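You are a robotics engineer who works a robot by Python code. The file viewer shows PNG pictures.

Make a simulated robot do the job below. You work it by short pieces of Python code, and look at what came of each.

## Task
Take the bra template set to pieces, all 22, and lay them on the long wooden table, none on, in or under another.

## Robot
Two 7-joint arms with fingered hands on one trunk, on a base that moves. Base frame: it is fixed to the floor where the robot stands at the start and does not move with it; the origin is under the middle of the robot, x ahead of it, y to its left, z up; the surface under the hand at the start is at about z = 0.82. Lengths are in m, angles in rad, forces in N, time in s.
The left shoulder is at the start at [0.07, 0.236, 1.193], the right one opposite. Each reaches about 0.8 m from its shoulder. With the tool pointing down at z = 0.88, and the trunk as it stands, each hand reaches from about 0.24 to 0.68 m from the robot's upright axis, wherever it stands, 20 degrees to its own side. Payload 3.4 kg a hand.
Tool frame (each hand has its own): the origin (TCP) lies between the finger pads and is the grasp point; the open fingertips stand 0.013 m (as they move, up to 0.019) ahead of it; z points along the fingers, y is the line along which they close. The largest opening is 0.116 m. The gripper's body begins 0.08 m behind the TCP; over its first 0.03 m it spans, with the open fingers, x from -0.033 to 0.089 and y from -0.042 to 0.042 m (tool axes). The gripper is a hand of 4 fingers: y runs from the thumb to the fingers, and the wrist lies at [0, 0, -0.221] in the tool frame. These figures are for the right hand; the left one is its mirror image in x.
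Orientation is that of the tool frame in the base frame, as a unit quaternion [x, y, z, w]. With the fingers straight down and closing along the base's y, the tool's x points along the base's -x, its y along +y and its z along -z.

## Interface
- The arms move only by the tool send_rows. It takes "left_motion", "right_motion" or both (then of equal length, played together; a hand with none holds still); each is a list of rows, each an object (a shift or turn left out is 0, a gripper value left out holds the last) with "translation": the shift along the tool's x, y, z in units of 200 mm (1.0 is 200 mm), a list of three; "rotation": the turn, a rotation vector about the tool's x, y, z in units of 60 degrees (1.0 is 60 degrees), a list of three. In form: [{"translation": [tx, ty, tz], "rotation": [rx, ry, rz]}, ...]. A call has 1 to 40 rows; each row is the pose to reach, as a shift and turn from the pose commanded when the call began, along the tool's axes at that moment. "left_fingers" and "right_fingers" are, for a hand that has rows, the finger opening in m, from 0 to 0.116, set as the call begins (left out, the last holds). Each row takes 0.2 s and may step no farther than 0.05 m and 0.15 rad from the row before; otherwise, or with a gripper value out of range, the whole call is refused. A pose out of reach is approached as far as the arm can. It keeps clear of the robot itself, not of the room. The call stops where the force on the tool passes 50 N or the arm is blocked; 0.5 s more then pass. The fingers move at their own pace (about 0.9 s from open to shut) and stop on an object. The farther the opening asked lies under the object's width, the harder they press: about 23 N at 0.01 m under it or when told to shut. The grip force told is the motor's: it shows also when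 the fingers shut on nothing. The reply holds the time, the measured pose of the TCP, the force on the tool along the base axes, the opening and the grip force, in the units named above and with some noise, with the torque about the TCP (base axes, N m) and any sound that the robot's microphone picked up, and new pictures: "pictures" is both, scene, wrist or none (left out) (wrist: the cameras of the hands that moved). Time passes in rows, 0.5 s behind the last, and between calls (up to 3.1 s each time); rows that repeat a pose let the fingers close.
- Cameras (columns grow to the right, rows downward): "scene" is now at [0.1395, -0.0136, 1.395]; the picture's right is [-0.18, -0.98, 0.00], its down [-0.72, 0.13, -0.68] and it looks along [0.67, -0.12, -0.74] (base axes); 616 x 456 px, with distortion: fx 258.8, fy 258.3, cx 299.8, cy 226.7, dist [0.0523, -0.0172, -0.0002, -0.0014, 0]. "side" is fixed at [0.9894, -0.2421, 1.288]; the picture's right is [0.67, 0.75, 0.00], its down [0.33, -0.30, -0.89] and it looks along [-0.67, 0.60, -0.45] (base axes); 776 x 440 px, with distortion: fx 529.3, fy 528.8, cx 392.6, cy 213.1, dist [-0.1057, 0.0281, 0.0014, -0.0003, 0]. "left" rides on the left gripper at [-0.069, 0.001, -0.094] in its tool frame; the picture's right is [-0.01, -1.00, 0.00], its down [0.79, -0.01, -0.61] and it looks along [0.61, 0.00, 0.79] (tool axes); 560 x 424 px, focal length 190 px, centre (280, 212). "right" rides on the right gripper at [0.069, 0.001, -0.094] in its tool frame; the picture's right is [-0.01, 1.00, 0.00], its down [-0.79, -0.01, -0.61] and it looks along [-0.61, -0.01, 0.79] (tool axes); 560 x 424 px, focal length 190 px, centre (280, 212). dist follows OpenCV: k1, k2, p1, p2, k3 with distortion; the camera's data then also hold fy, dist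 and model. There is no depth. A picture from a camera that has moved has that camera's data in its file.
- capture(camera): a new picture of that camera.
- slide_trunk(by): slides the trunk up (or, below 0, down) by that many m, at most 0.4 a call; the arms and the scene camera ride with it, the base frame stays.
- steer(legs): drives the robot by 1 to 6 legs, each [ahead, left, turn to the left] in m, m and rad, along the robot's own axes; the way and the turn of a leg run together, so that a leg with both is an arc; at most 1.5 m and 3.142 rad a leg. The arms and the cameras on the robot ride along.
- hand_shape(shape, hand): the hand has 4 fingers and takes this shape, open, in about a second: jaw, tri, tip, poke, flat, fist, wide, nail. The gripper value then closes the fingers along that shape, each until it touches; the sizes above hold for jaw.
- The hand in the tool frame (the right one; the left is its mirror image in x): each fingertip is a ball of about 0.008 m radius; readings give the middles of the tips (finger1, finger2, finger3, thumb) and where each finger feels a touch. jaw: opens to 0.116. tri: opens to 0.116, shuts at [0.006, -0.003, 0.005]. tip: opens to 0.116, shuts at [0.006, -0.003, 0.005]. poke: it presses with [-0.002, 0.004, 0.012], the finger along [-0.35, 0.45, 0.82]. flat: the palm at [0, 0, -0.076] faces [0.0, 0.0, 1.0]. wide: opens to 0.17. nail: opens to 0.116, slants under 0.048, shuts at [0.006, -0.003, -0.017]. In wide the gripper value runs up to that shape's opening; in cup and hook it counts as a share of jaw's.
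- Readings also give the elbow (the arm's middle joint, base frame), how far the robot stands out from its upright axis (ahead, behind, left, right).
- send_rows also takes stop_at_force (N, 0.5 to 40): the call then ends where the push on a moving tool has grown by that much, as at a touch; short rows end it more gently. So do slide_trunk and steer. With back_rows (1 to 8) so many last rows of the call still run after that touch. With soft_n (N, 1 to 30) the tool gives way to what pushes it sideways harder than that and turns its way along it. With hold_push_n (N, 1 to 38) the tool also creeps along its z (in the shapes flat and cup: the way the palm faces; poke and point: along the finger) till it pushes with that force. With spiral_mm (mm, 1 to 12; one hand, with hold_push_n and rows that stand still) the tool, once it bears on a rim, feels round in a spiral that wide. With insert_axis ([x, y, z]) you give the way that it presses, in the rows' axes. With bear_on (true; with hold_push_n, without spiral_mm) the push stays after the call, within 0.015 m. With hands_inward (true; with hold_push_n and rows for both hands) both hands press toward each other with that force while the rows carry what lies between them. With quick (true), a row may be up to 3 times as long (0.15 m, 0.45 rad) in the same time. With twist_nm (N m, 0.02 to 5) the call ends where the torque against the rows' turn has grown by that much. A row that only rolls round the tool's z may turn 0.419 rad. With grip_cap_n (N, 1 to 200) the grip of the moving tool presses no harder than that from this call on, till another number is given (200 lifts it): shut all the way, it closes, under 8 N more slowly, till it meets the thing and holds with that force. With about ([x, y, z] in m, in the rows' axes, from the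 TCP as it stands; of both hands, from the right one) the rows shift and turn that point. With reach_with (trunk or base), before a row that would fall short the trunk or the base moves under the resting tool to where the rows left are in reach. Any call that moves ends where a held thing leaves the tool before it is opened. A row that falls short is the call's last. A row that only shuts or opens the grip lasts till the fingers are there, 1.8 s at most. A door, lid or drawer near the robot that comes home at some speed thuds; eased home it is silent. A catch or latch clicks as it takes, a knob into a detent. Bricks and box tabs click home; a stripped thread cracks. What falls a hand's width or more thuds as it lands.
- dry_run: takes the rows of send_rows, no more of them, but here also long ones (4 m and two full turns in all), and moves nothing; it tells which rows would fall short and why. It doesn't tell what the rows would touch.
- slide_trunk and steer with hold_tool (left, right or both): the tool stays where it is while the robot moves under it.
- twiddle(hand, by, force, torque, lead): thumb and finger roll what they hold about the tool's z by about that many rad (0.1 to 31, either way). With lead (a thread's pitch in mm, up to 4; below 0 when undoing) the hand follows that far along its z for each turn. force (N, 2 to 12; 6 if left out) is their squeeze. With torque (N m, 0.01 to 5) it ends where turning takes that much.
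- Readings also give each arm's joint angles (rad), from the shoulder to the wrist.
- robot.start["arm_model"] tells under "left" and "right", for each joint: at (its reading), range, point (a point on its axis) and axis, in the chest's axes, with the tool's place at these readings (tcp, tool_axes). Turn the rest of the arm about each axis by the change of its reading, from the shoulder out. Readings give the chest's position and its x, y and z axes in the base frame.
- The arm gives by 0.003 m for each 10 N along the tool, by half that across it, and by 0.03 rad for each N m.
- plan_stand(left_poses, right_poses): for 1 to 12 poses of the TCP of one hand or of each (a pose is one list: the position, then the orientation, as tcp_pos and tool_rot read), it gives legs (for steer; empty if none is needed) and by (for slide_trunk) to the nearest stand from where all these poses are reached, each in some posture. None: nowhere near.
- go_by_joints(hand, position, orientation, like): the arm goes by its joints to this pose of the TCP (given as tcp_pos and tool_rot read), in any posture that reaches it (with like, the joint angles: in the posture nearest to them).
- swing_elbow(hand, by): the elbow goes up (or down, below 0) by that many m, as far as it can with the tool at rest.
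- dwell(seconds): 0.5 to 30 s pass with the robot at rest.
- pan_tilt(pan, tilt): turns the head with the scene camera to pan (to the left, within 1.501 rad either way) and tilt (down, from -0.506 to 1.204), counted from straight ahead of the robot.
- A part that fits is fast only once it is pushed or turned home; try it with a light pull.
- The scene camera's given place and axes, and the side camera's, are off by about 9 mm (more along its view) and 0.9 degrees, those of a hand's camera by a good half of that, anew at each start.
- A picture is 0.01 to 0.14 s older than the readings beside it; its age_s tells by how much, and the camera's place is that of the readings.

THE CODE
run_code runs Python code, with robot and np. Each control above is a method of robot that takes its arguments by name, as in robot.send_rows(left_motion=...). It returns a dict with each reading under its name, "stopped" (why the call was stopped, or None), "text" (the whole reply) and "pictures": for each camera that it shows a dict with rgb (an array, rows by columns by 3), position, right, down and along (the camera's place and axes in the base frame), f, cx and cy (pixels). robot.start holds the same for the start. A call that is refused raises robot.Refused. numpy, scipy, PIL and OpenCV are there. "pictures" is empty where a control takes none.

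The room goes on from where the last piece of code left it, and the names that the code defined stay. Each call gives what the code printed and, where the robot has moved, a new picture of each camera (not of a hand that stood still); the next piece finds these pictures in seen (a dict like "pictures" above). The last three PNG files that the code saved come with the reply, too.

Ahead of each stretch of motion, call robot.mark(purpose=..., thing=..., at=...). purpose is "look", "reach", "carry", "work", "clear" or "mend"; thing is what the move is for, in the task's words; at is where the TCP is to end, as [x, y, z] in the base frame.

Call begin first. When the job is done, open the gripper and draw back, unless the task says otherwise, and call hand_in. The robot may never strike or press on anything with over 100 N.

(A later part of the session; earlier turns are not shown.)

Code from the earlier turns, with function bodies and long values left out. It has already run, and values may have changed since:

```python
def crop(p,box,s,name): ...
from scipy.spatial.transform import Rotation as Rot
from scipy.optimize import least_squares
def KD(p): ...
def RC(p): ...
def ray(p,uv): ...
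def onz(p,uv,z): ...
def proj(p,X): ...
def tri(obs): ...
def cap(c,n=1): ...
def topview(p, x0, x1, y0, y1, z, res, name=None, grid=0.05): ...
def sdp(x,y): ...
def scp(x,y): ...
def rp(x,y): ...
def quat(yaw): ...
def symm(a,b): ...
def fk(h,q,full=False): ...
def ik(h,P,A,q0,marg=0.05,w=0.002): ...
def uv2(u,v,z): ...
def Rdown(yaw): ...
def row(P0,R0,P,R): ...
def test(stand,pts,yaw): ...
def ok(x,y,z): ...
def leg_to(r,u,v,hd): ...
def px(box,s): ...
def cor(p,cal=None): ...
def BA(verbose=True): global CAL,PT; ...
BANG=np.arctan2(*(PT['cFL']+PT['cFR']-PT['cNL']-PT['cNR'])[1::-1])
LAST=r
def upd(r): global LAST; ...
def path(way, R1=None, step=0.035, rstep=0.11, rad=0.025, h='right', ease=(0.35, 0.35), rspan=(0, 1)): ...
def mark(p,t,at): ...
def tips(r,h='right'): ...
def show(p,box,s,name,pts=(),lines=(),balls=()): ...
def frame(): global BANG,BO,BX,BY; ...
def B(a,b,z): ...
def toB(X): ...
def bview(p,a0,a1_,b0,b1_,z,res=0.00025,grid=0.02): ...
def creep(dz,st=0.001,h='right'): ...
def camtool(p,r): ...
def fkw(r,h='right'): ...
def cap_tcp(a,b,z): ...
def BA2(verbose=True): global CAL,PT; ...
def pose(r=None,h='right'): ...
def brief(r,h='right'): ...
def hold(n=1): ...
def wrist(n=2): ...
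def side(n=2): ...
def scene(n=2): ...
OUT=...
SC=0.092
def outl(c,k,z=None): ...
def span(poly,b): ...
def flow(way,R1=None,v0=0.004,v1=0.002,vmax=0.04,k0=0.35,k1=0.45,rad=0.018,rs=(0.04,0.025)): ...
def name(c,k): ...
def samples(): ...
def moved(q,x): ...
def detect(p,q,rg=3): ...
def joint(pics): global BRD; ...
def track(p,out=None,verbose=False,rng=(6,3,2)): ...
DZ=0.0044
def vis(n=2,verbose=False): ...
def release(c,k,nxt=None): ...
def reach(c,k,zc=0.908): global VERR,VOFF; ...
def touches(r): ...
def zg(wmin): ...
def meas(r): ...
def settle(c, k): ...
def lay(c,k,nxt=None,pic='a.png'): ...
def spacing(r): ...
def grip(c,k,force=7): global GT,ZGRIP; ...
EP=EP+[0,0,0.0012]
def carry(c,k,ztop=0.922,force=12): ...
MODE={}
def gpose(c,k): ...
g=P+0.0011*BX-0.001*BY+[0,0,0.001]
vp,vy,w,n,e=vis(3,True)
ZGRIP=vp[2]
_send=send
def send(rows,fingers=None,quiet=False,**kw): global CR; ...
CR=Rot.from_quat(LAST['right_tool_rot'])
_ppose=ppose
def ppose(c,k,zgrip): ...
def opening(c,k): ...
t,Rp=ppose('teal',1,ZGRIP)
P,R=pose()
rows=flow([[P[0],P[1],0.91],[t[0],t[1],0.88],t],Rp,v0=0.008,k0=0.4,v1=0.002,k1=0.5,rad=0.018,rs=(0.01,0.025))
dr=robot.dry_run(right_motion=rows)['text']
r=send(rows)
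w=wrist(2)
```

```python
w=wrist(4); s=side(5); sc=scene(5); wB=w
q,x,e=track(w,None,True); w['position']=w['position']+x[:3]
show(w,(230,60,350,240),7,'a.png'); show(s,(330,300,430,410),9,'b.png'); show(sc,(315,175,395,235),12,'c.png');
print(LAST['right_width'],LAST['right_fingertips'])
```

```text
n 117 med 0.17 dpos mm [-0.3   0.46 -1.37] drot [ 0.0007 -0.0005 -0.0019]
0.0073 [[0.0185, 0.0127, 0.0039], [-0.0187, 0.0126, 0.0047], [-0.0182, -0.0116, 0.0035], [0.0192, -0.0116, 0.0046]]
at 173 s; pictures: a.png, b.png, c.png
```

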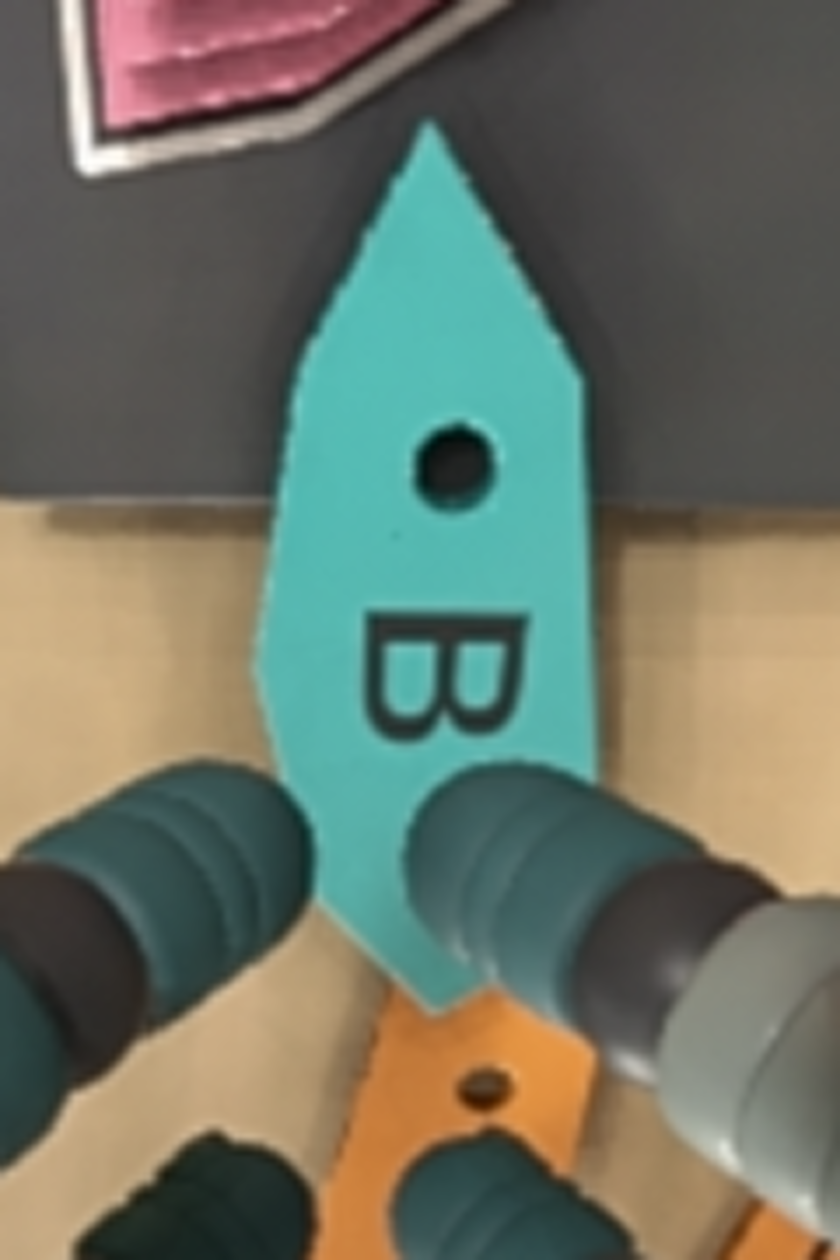

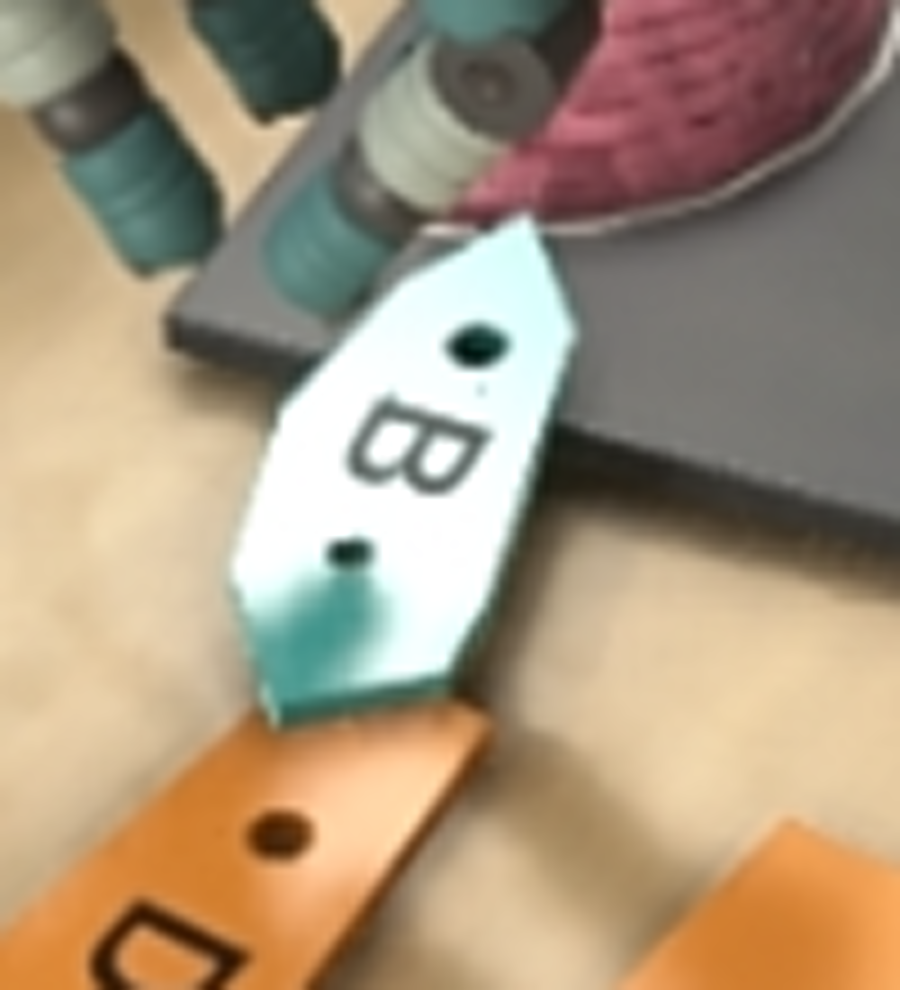

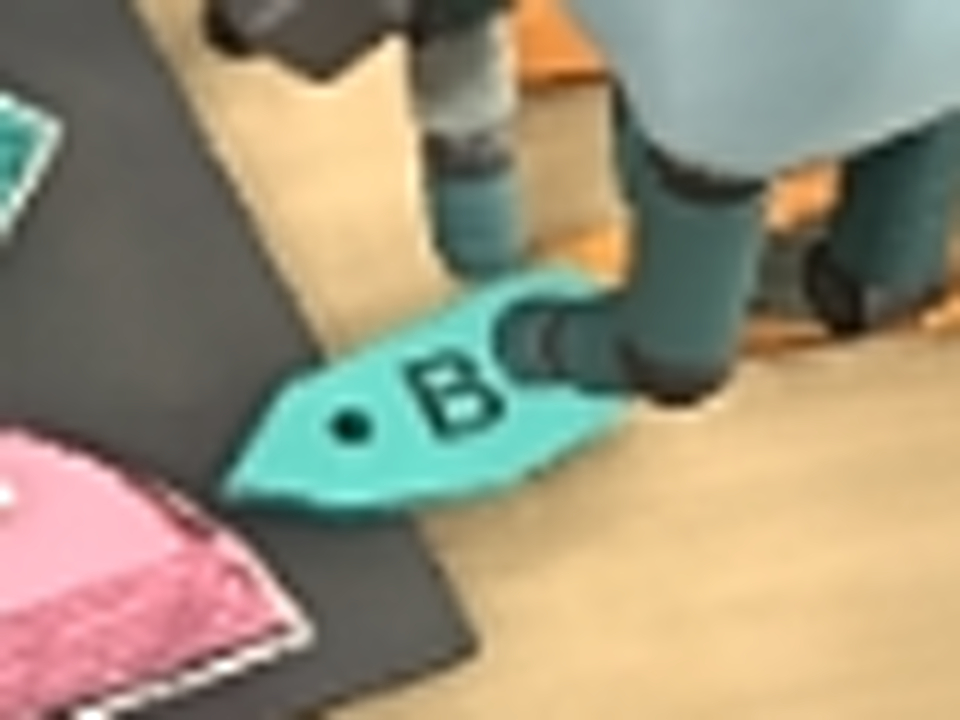

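```python
fa=px((230,60),7); fb=px((330,300),9); fc=px((315,175),12)
sB=1+SC; Vt=OUT['teal']*sB
mod={'tip':Vt[0],'r1':Vt[1],'r2':Vt[2],'end':Vt[3],'l1':Vt[4],'l2':Vt[5],'l3':Vt[6],'h1':np.array([0,0.0226]),'h2':np.array([0,-0.0223])}
obs=[(w,'tip',fa(428,118)),(w,'r1',fa(585,378)),(w,'end',fa(438,1016)),(w,'l2',fa(253,672)),(w,'l3',fa(300,365)),(w,'h1',fa(455,467)),
 (s,'tip',fb(528,212)),(s,'r1',fb(578,328)),(s,'r2',fb(448,670)),(s,'end',fb(278,708)),(s,'l1',fb(230,580)),(s,'l2',fb(280,412)),(s,'h1',fb(477,345)),(s,'h2',fb(349,553)),
 (sc,'tip',fc(218,492)),(sc,'h1',fc(350,427))]
def f(x):
    R=Rot.from_rotvec(x[3:]); return np.concatenate([(proj(cor(p),x[:3]+R.apply([*mod[k],0]))-uv)*(0.5 if p is sc else 1) for p,k,uv in obs])
r_=least_squares(f,[0.57,0.11,0.84,0,0,0.44],x_scale=0.01,loss='soft_l1'); xB=r_.x; RB=Rot.from_rotvec(xB[3:]); print(r_.fun.round(1))
print('centre',xB[:3],toB(xB[:3]),'normal',RB.apply([0,0,1]),'yaw vs board',np.degrees(np.arctan2(*RB.apply([1,0,0])[1::-1])-BANG))
for k in mod: print(k,toB(xB[:3]+RB.apply([*mod[k],0]))-[0,0,DZ])
```

```text
[ 0.1  0.5  0.1  1.3  0.4 -1.2  0.3 -1.3 -0.9  0.8  0.7 -1.3 -0.3  0.2 -0.7  0.6  0.4 -0.4 -0.1 -0.5 -0.4 -1.3 -0.1 -0.2  0.2 -0.1  0.1  0.3  0.3 -0.1 -0.2
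  0.1]
centre [0.5821 0.1079 0.8384] [-0.0848 -0.1163  0.8384] normal [ 0.0274 -0.0919  0.9954] yaw vs board -0.07520009730110055
tip [-0.0895 -0.0656  0.8388]
r1 [-0.0727 -0.0869  0.837 ]
r2 [-0.0629 -0.1522  0.8309]
end [-0.0825 -0.1666  0.8292]
l1 [-0.1    -0.1467  0.8309]
l2 [-0.1066 -0.1163  0.8337]
l3 [-0.1017 -0.0858  0.8367]
h1 [-0.0848 -0.0938  0.8361]
h2 [-0.0848 -0.1385  0.8319]
at 173 s; pictures: none, as the robot has not moved
```

```python
MODE={}; BOFF={('teal',1):-0.003}
t0,d,m,w1,w2=gpose('teal',1)
Rg=RB*Rot.from_euler('z',d-np.pi/2)*Rot.from_quat([0,1,0,0])
tB=xB[:3]-[0,0,DZ]+RB.apply([m*np.cos(d),-0.003+m*np.sin(d),0.0095])
vp,vy,_,n,e=vis(2); print((vp-EP)*1000)
g=tB-0.5*(vp-EP); mark('mend',name('teal',1),g)
rows=flow([g+[0,0,0.025],g],Rg,v0=0.006,k0=0.5,v1=0.002,k1=0.45,rs=(0.0,0.012)); rows+=rows[-1:]; dr=robot.dry_run(right_motion=rows)['text']; assert 'short' not in dr,dr
r=send(rows,0.033,grip_cap_n=7)
vp,vy,w,n,e=vis(3,True); print((toB(vp)-toB(tB))*1000,r['right_fingertips'])
lineB=np.array([xB[:3]+RB.apply([*v,0]) for v in Vt])
show(w,(190,60,380,290),5,'a.png',lines=[lineB]); show(side(3),(320,290,440,420),7,'b.png');
```

```text
[ 0.0882  0.7323 -0.7038]
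t175.6 est [0.5826 0.104  0.844 ] B [-0.086  -0.1201] yaw -57.9 tilt [-0.023  0.095] F [0.3, -0.6, 0.6] w 0.0326 g 0.2 stop None
    right_touch: [-, [-0.0186, 0.0202, 0.0112], -, -]
    meas-pred mm [-0.5  0.7  0.8]
n 90 med 0.20 dpos mm [-0.8  -0.26 -1.17] drot [ 0.0005 -0.0003 -0.0012]
[-0.6657  0.3581  0.3857] [[0.019, 0.0246, 0.0055], [-0.019, 0.0235, 0.0048], [-0.0184, -0.0237, 0.0049], [0.0181, -0.025, 0.0048]]
at 176 s; pictures: scene, right, side, a.png, b.png
```

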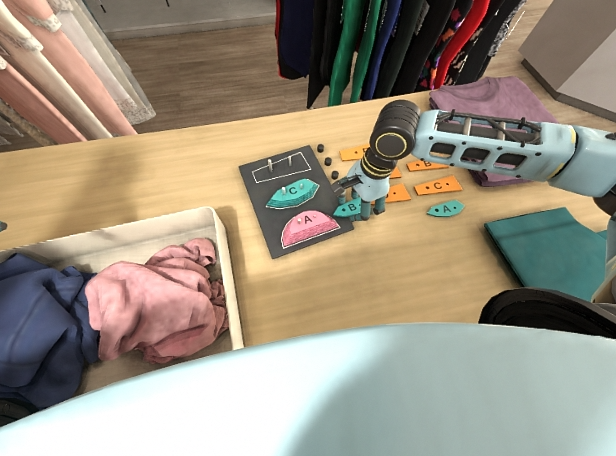

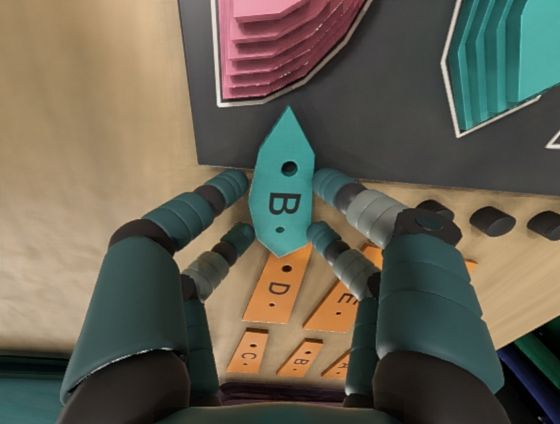

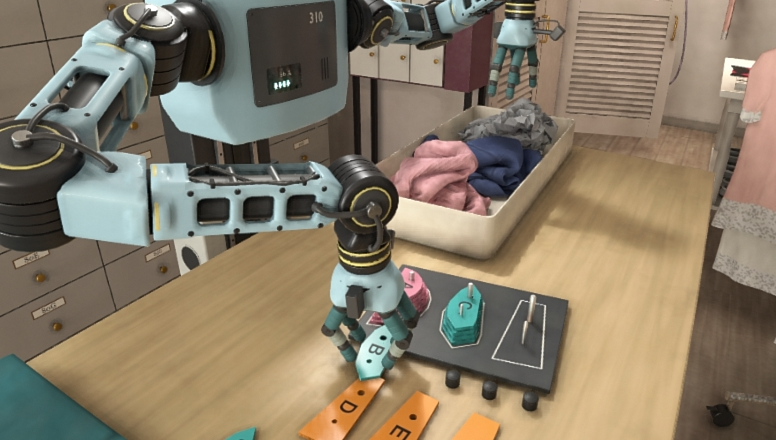

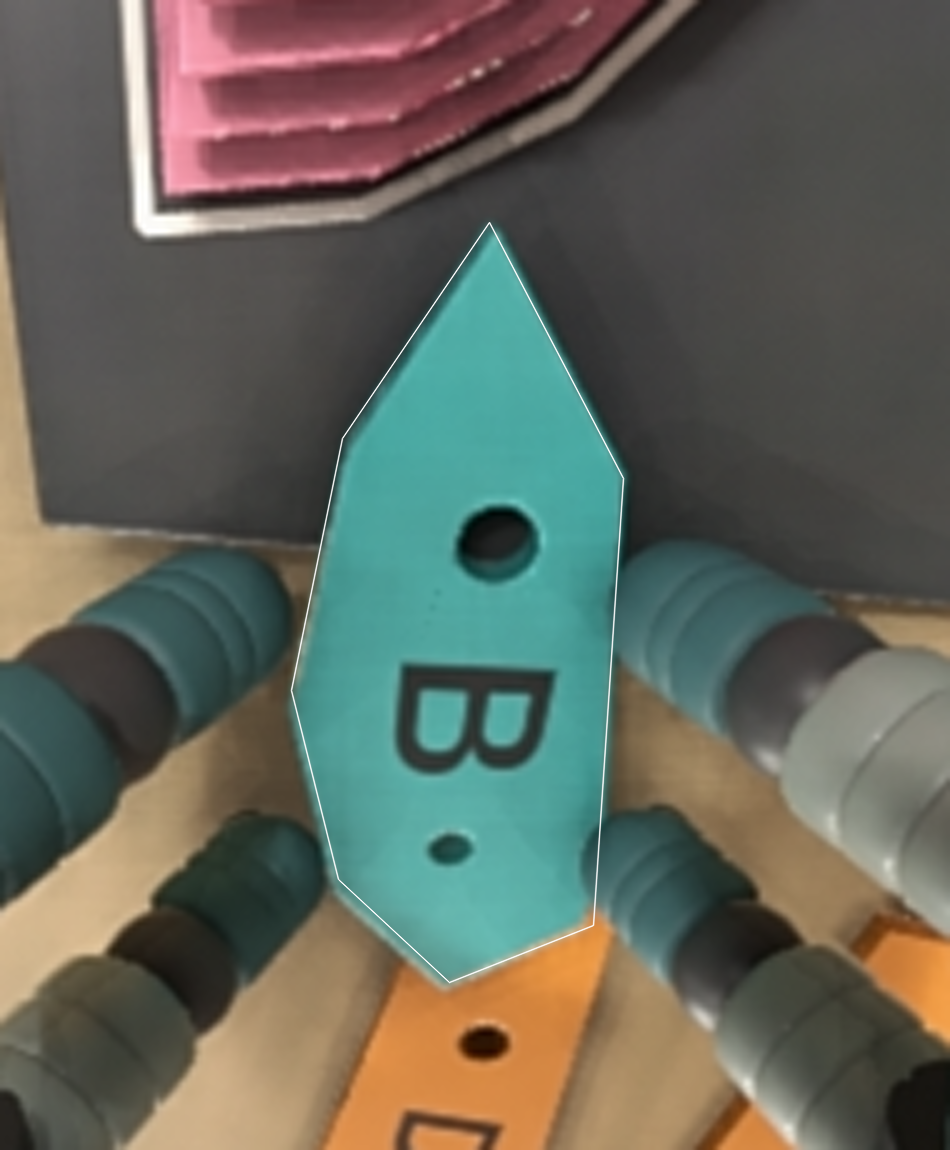

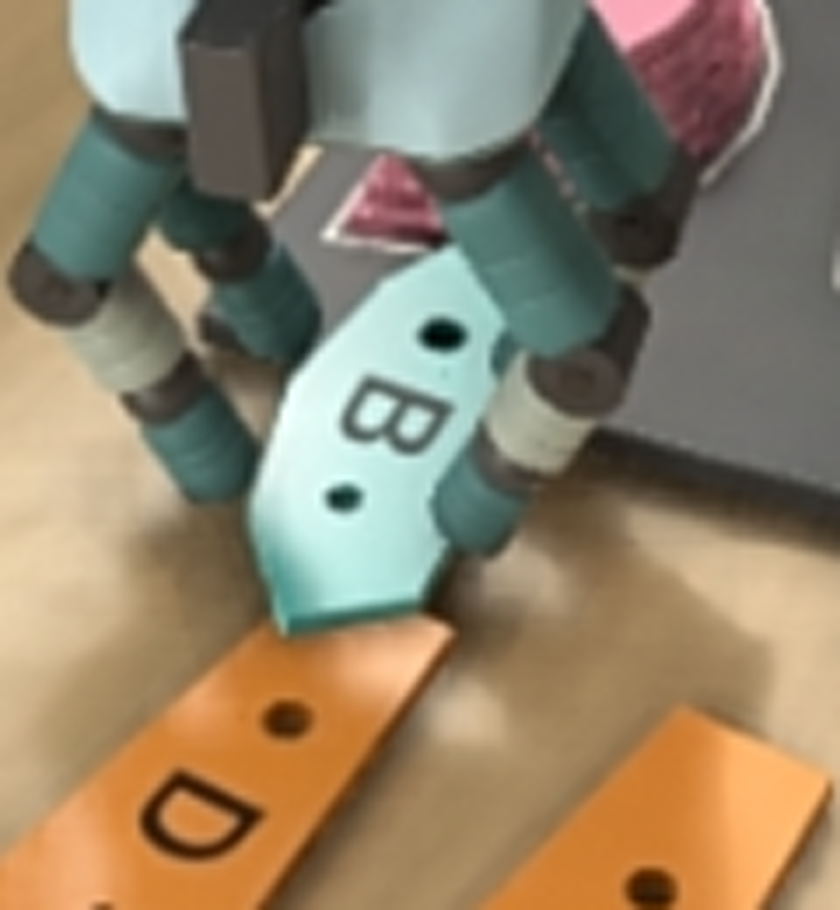

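```python
P,R=pose(); g=P+R.apply([0,0.0012,0.0015]); mark('mend',name('teal',1),g)
r=send([row(P,R,g,R)]*2)
r=send(hold(1),0.0,grip_cap_n=7); print(r['right_fingertips'],spacing(r),r['right_ft_torque'])
vp,vy,w,n,e=vis(2,True); print((toB(vp)-toB(tB))*1000)
show(w,(190,60,380,290),5,'a.png',lines=[lineB]); show(side(3),(320,290,440,420),7,'b.png');
```

```text
t176.2 est [0.5831 0.1045 0.8428] B [-0.0854 -0.1198] yaw -57.9 tilt [-0.026  0.094] F [-0.1, -0.5, 2.5] w 0.0336 g 0.1 stop None
    right_touch: [-, -, -, [0.0224, -0.0281, 0.0143]]
    meas-pred mm [-1.3 -0.6  0.5]
t177.5 est [0.5829 0.1041 0.8429] B [-0.0857 -0.1201] yaw -57.9 tilt [-0.021  0.094] F [-1.6, -2.8, 6.8] w 0.0273 g 5.1 stop None
    right_mean force: [-0.32, -1.0, 4.19]
    right_touch: [[0.0176, 0.0169, 0.0114], [-0.0199, 0.0194, 0.0124], [-0.0176, -0.0166, 0.0084], [0.0169, -0.0151, 0.007]]
    meas-pred mm [-0.4 -1.3  0.5]
[[0.0193, 0.0182, 0.0025], [-0.0185, 0.02, 0.0039], [-0.0189, -0.0212, 0.0042], [0.0179, -0.0195, 0.0036]] (np.float64(0.0377), np.float64(0.0412)) [0.05, -0.05, 0.02]
n 90 med 0.15 dpos mm [-0.51 -0.92  0.23] drot [ 0.0112 -0.0001 -0.0019]
[-0.0079  0.4941  0.2041]
at 178 s; pictures: scene, right, side, a.png, b.png
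```

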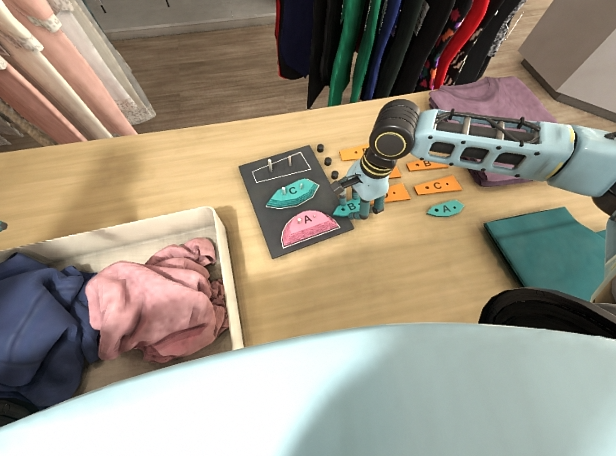

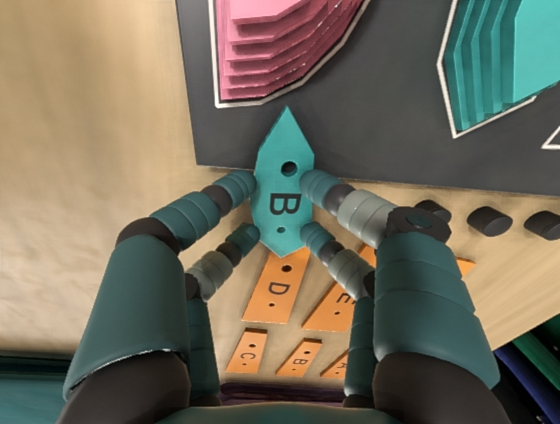

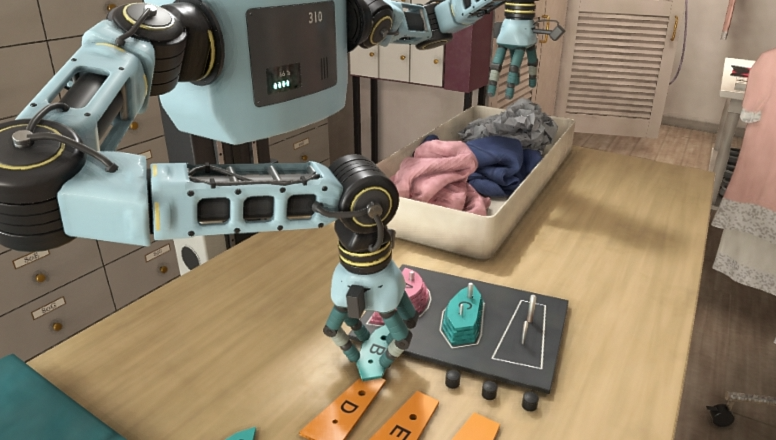

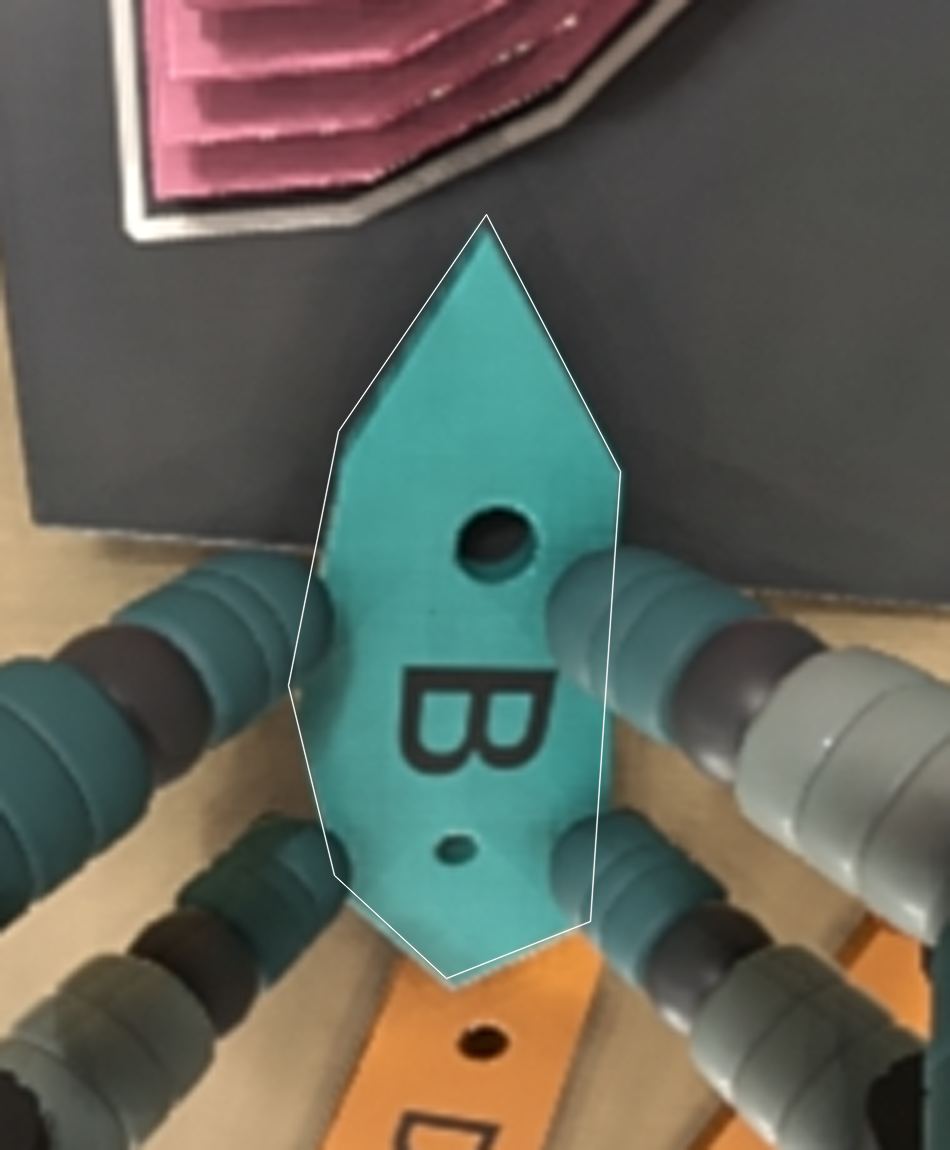

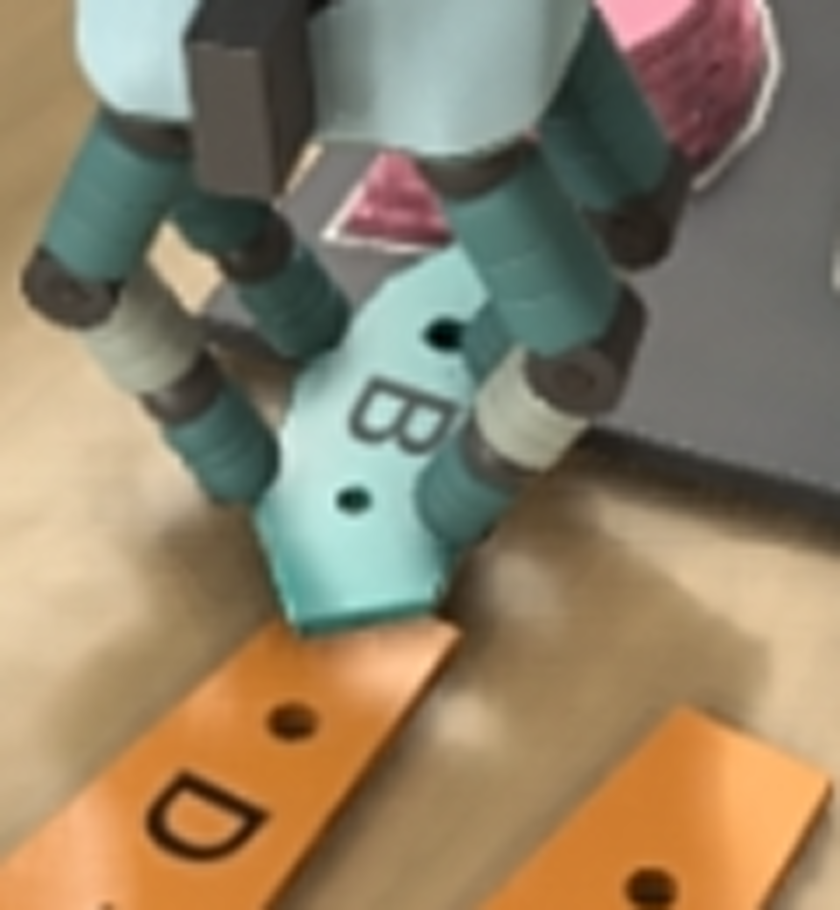

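```python
r=send(hold(2),0.0,grip_cap_n=20); print(r['right_fingertips'],spacing(r),r['right_ft_torque'])
vp,vy,w,n,e=vis(2,True); print((toB(vp)-toB(tB))*1000)
show(w,(190,60,380,290),5,'a.png',lines=[lineB]); show(side(3),(320,290,440,420),7,'b.png');
```

```text
t178.0 est [0.5828 0.1038 0.8429] B [-0.0858 -0.1203] yaw -57.9 tilt [-0.025  0.096] F [-1.1, -2.2, 6.1] w 0.0269 g 4.5 stop None
    right_mean force: [-1.53, -1.92, 6.41]
    right_touch: [[0.0184, 0.0163, 0.0111], [-0.021, 0.0199, 0.0121], [-0.018, -0.0161, 0.0083], [0.0171, -0.0153, 0.0069]]
    meas-pred mm [-0.2 -0.7 -0.2]
[[0.0186, 0.0185, 0.0042], [-0.0185, 0.02, 0.0039], [-0.0189, -0.0212, 0.0042], [0.0179, -0.0195, 0.0036]] (np.float64(0.038), np.float64(0.0412)) [0.09, -0.04, 0.0]
n 95 med 0.21 dpos mm [-0.6   0.57  0.6 ] drot [ 0.0006 -0.0004 -0.0019]
[-0.014   0.7872  1.0165]
at 178 s; pictures: scene, side, a.png, b.png
```

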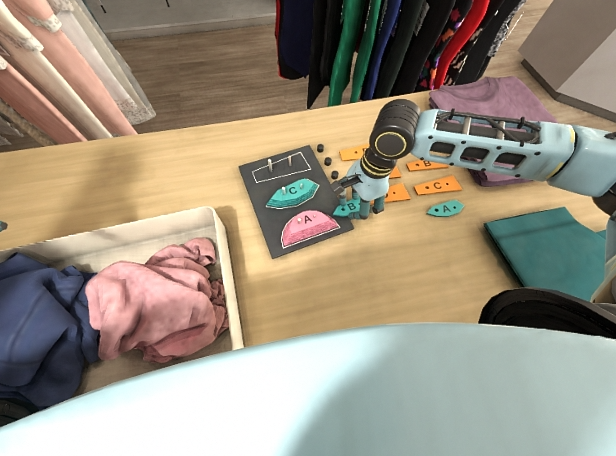

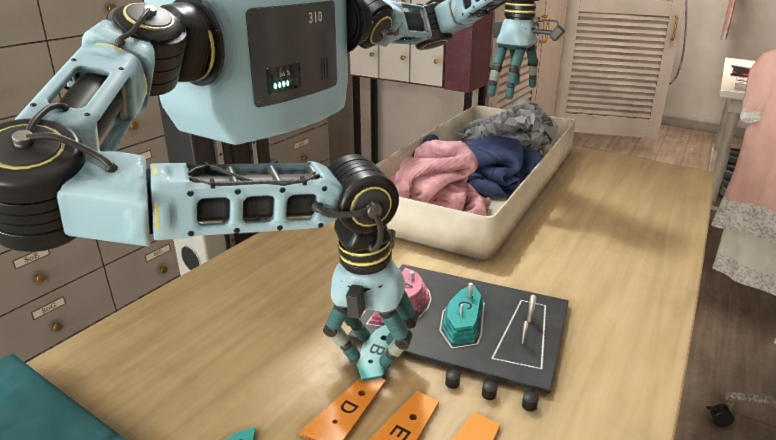

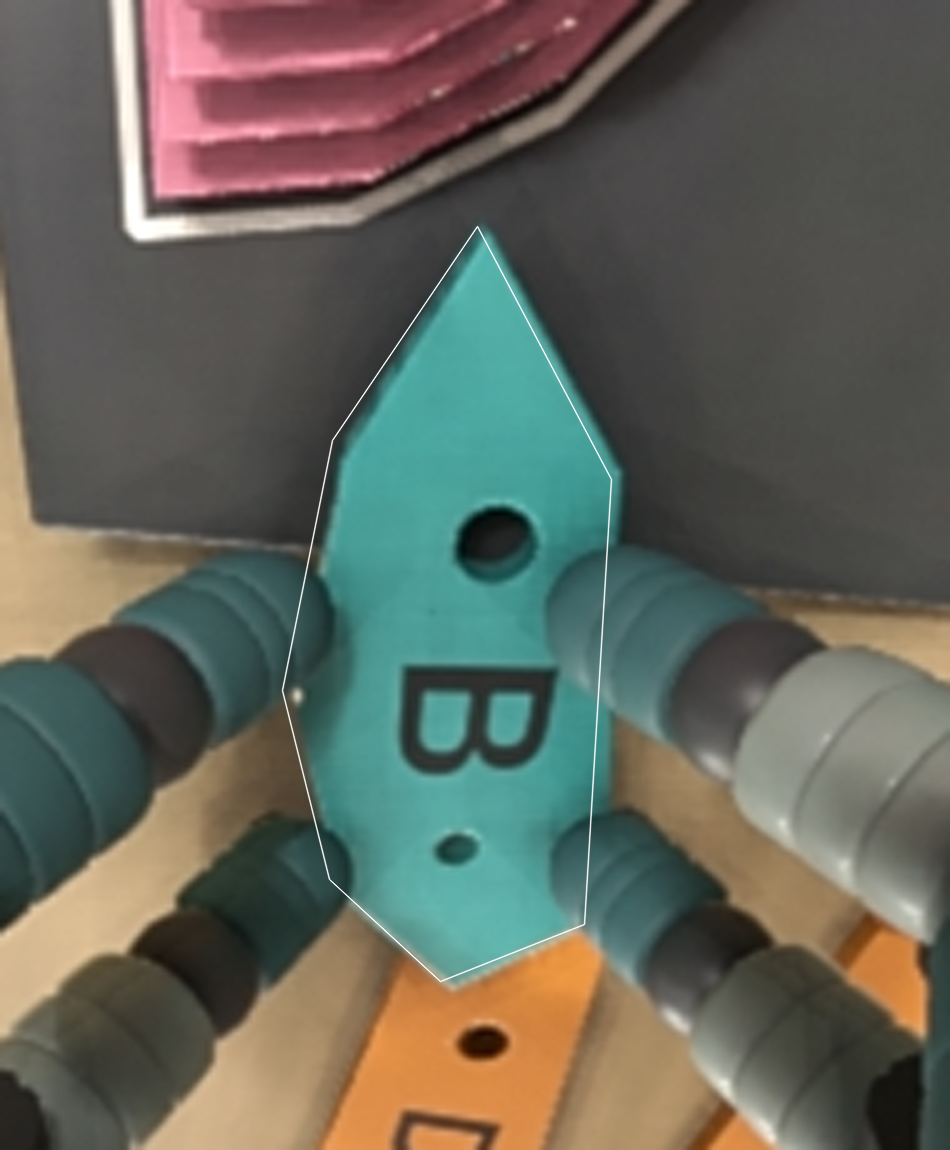

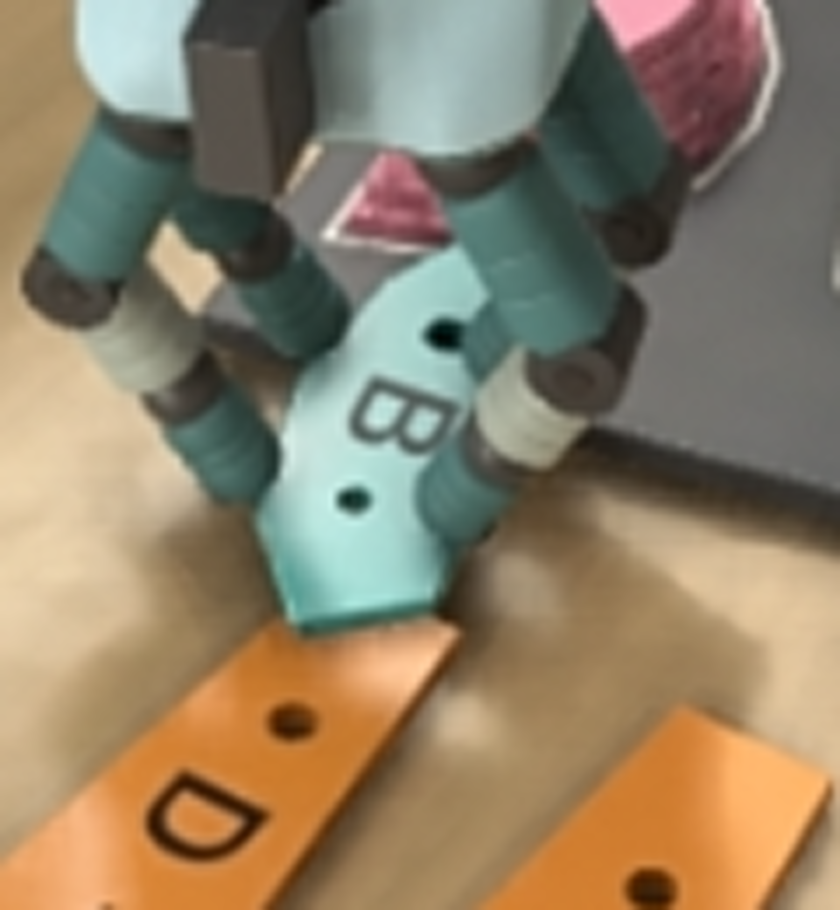

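```python
P,R=pose(); mark('mend',name('teal',1),P+[0,0,0.003])
r=send(creep(0.003,0.00075)+creep(0.003,0.003)*2); print(r['right_fingertips'],spacing(r),r['right_ft_torque'])
vp,vy,w,n,e=vis(2,True); print((toB(vp)-toB(tB))*1000)
show(w,(190,60,380,290),5,'a.png',lines=[lineB]); show(side(3),(320,290,440,420),7,'b.png');
```

```text
t179.9 est [0.5831 0.104  0.8455] B [-0.0856 -0.1203] yaw -57.9 tilt [-0.025  0.091] F [0.2, -0.8, 1.3] w 0.024 g 15.2 stop None
    right_mean force: [0.73, 0.46, 1.82]
    right_touch: [[0.014, 0.0168, 0.0111], [-0.0226, 0.0187, 0.0129], [-0.0153, -0.0181, 0.0121], [0.0154, -0.018, 0.0124]]
    meas-pred mm [ 0.8  0.5 -1.2]
[[0.0186, 0.0163, 0.0026], [-0.0184, 0.0182, 0.0037], [-0.0191, -0.0179, 0.0033], [0.0189, -0.0179, 0.003]] (np.float64(0.034199999999999994), np.float64(0.0361)) [-0.06, -0.03, 0.0]
n 89 med 0.22 dpos mm [ 0.07  0.91 -0.94] drot [ 0.0005 -0.0004 -0.0003]
[1.1035 0.836  2.1048]
at 180 s; pictures: scene, side, a.png, b.png
```

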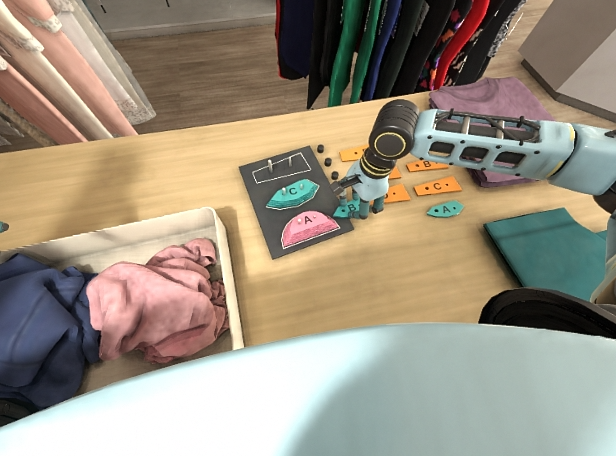

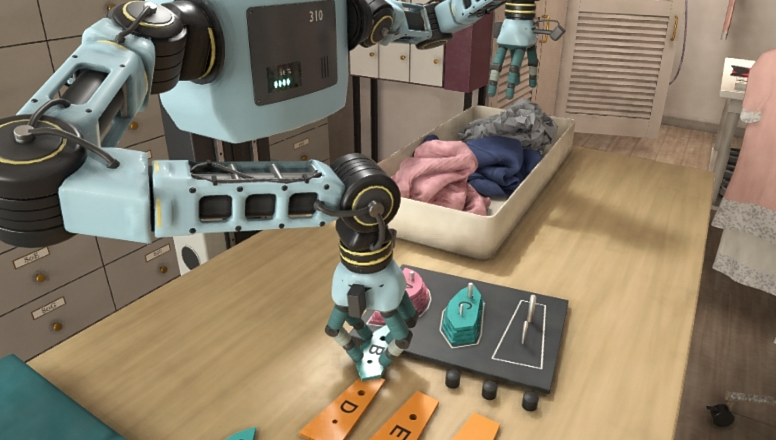

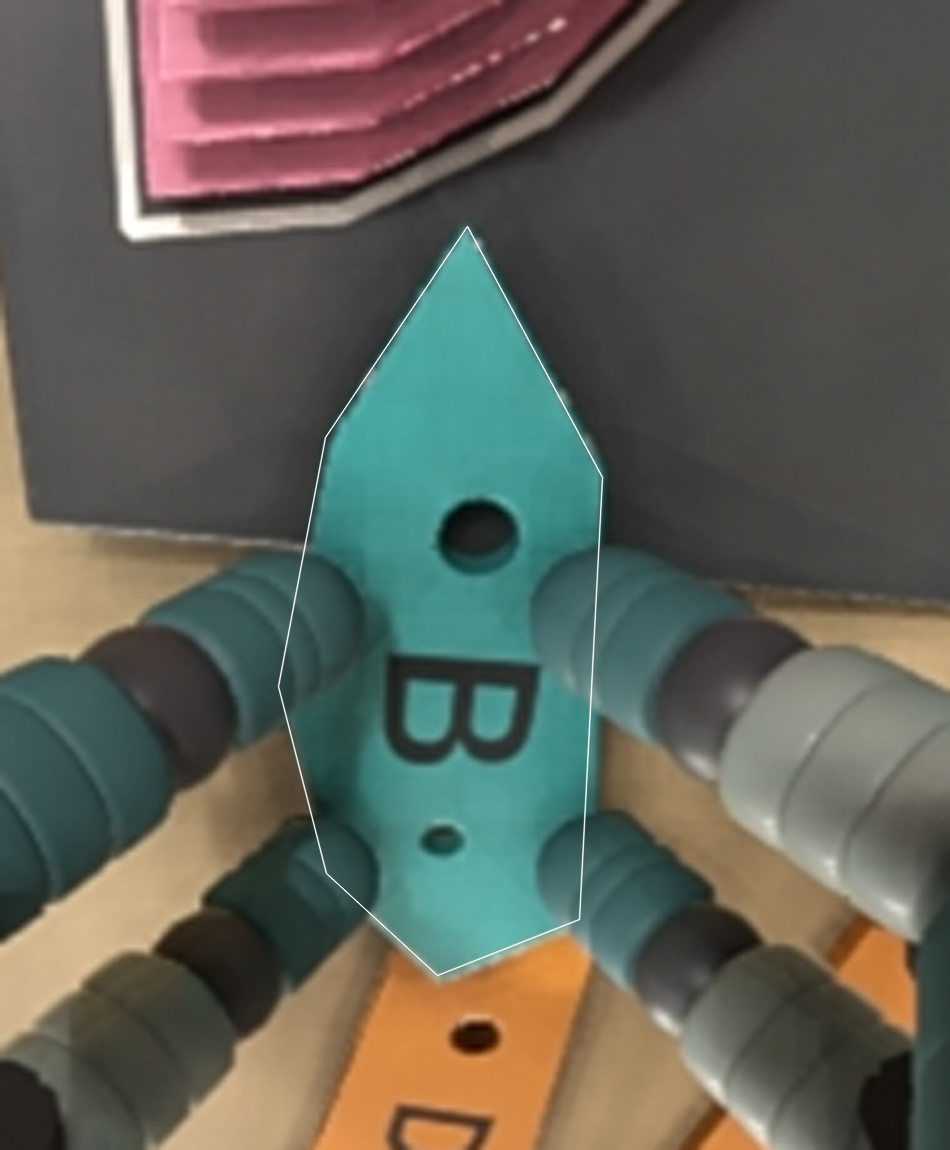

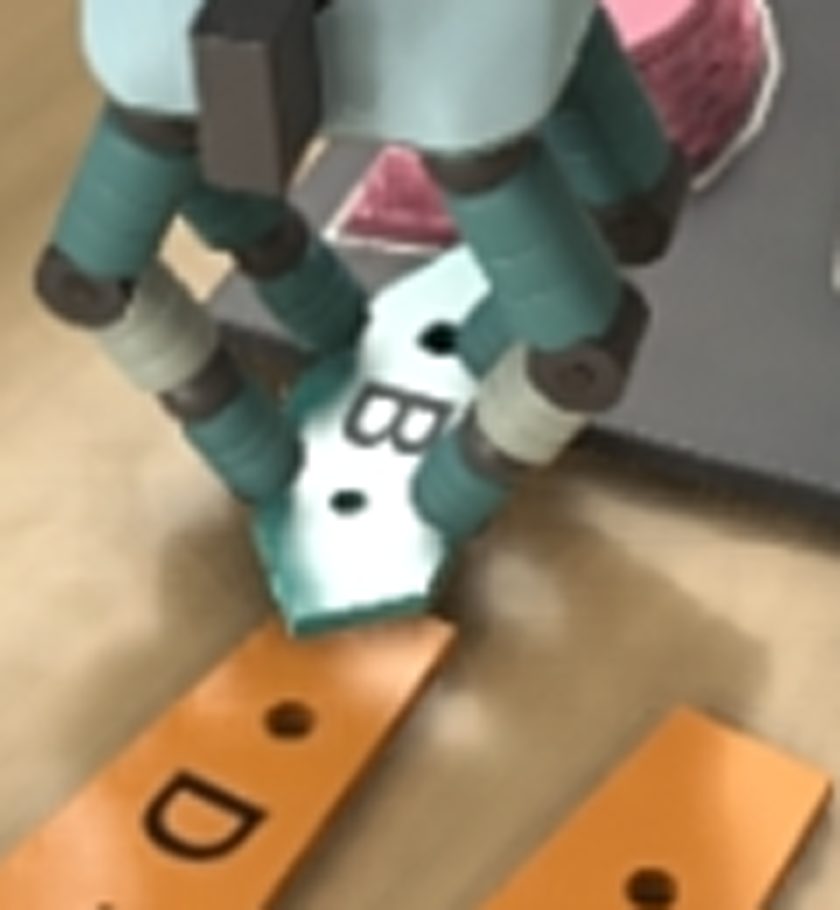

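```python
P,R=pose(); mark('mend',name('teal',1),P+[0,0,0.01])
r=send(flow([P+[0,0,0.010]],v0=0.0012,k0=0.3,v1=0.002)); print(r['right_fingertips'],spacing(r),r['right_ft_torque'])
w=wrist(2); show(w,(190,60,380,290),5,'a.png'); show(side(3),(320,290,440,420),7,'b.png');
```

```text
t181.6 est [0.5831 0.1042 0.8555] B [-0.0854 -0.1201] yaw -57.9 tilt [-0.026  0.094] F [0.4, 0.2, -0.3] w 0.024 g 20.1 stop None
    right_touch: [[0.0138, 0.017, 0.0122], [-0.0224, 0.0196, 0.013], [-0.0155, -0.0185, 0.0122], [0.0154, -0.0178, 0.0117]]
    meas-pred mm [ 0.1  0.9 -0.1]
[[0.0186, 0.0163, 0.0026], [-0.0184, 0.0182, 0.0037], [-0.0191, -0.0179, 0.0033], [0.0183, -0.0162, 0.003]] (np.float64(0.0325), np.float64(0.0361)) [-0.03, -0.02, 0.0]
at 182 s; pictures: scene, right, side, a.png, b.png
```

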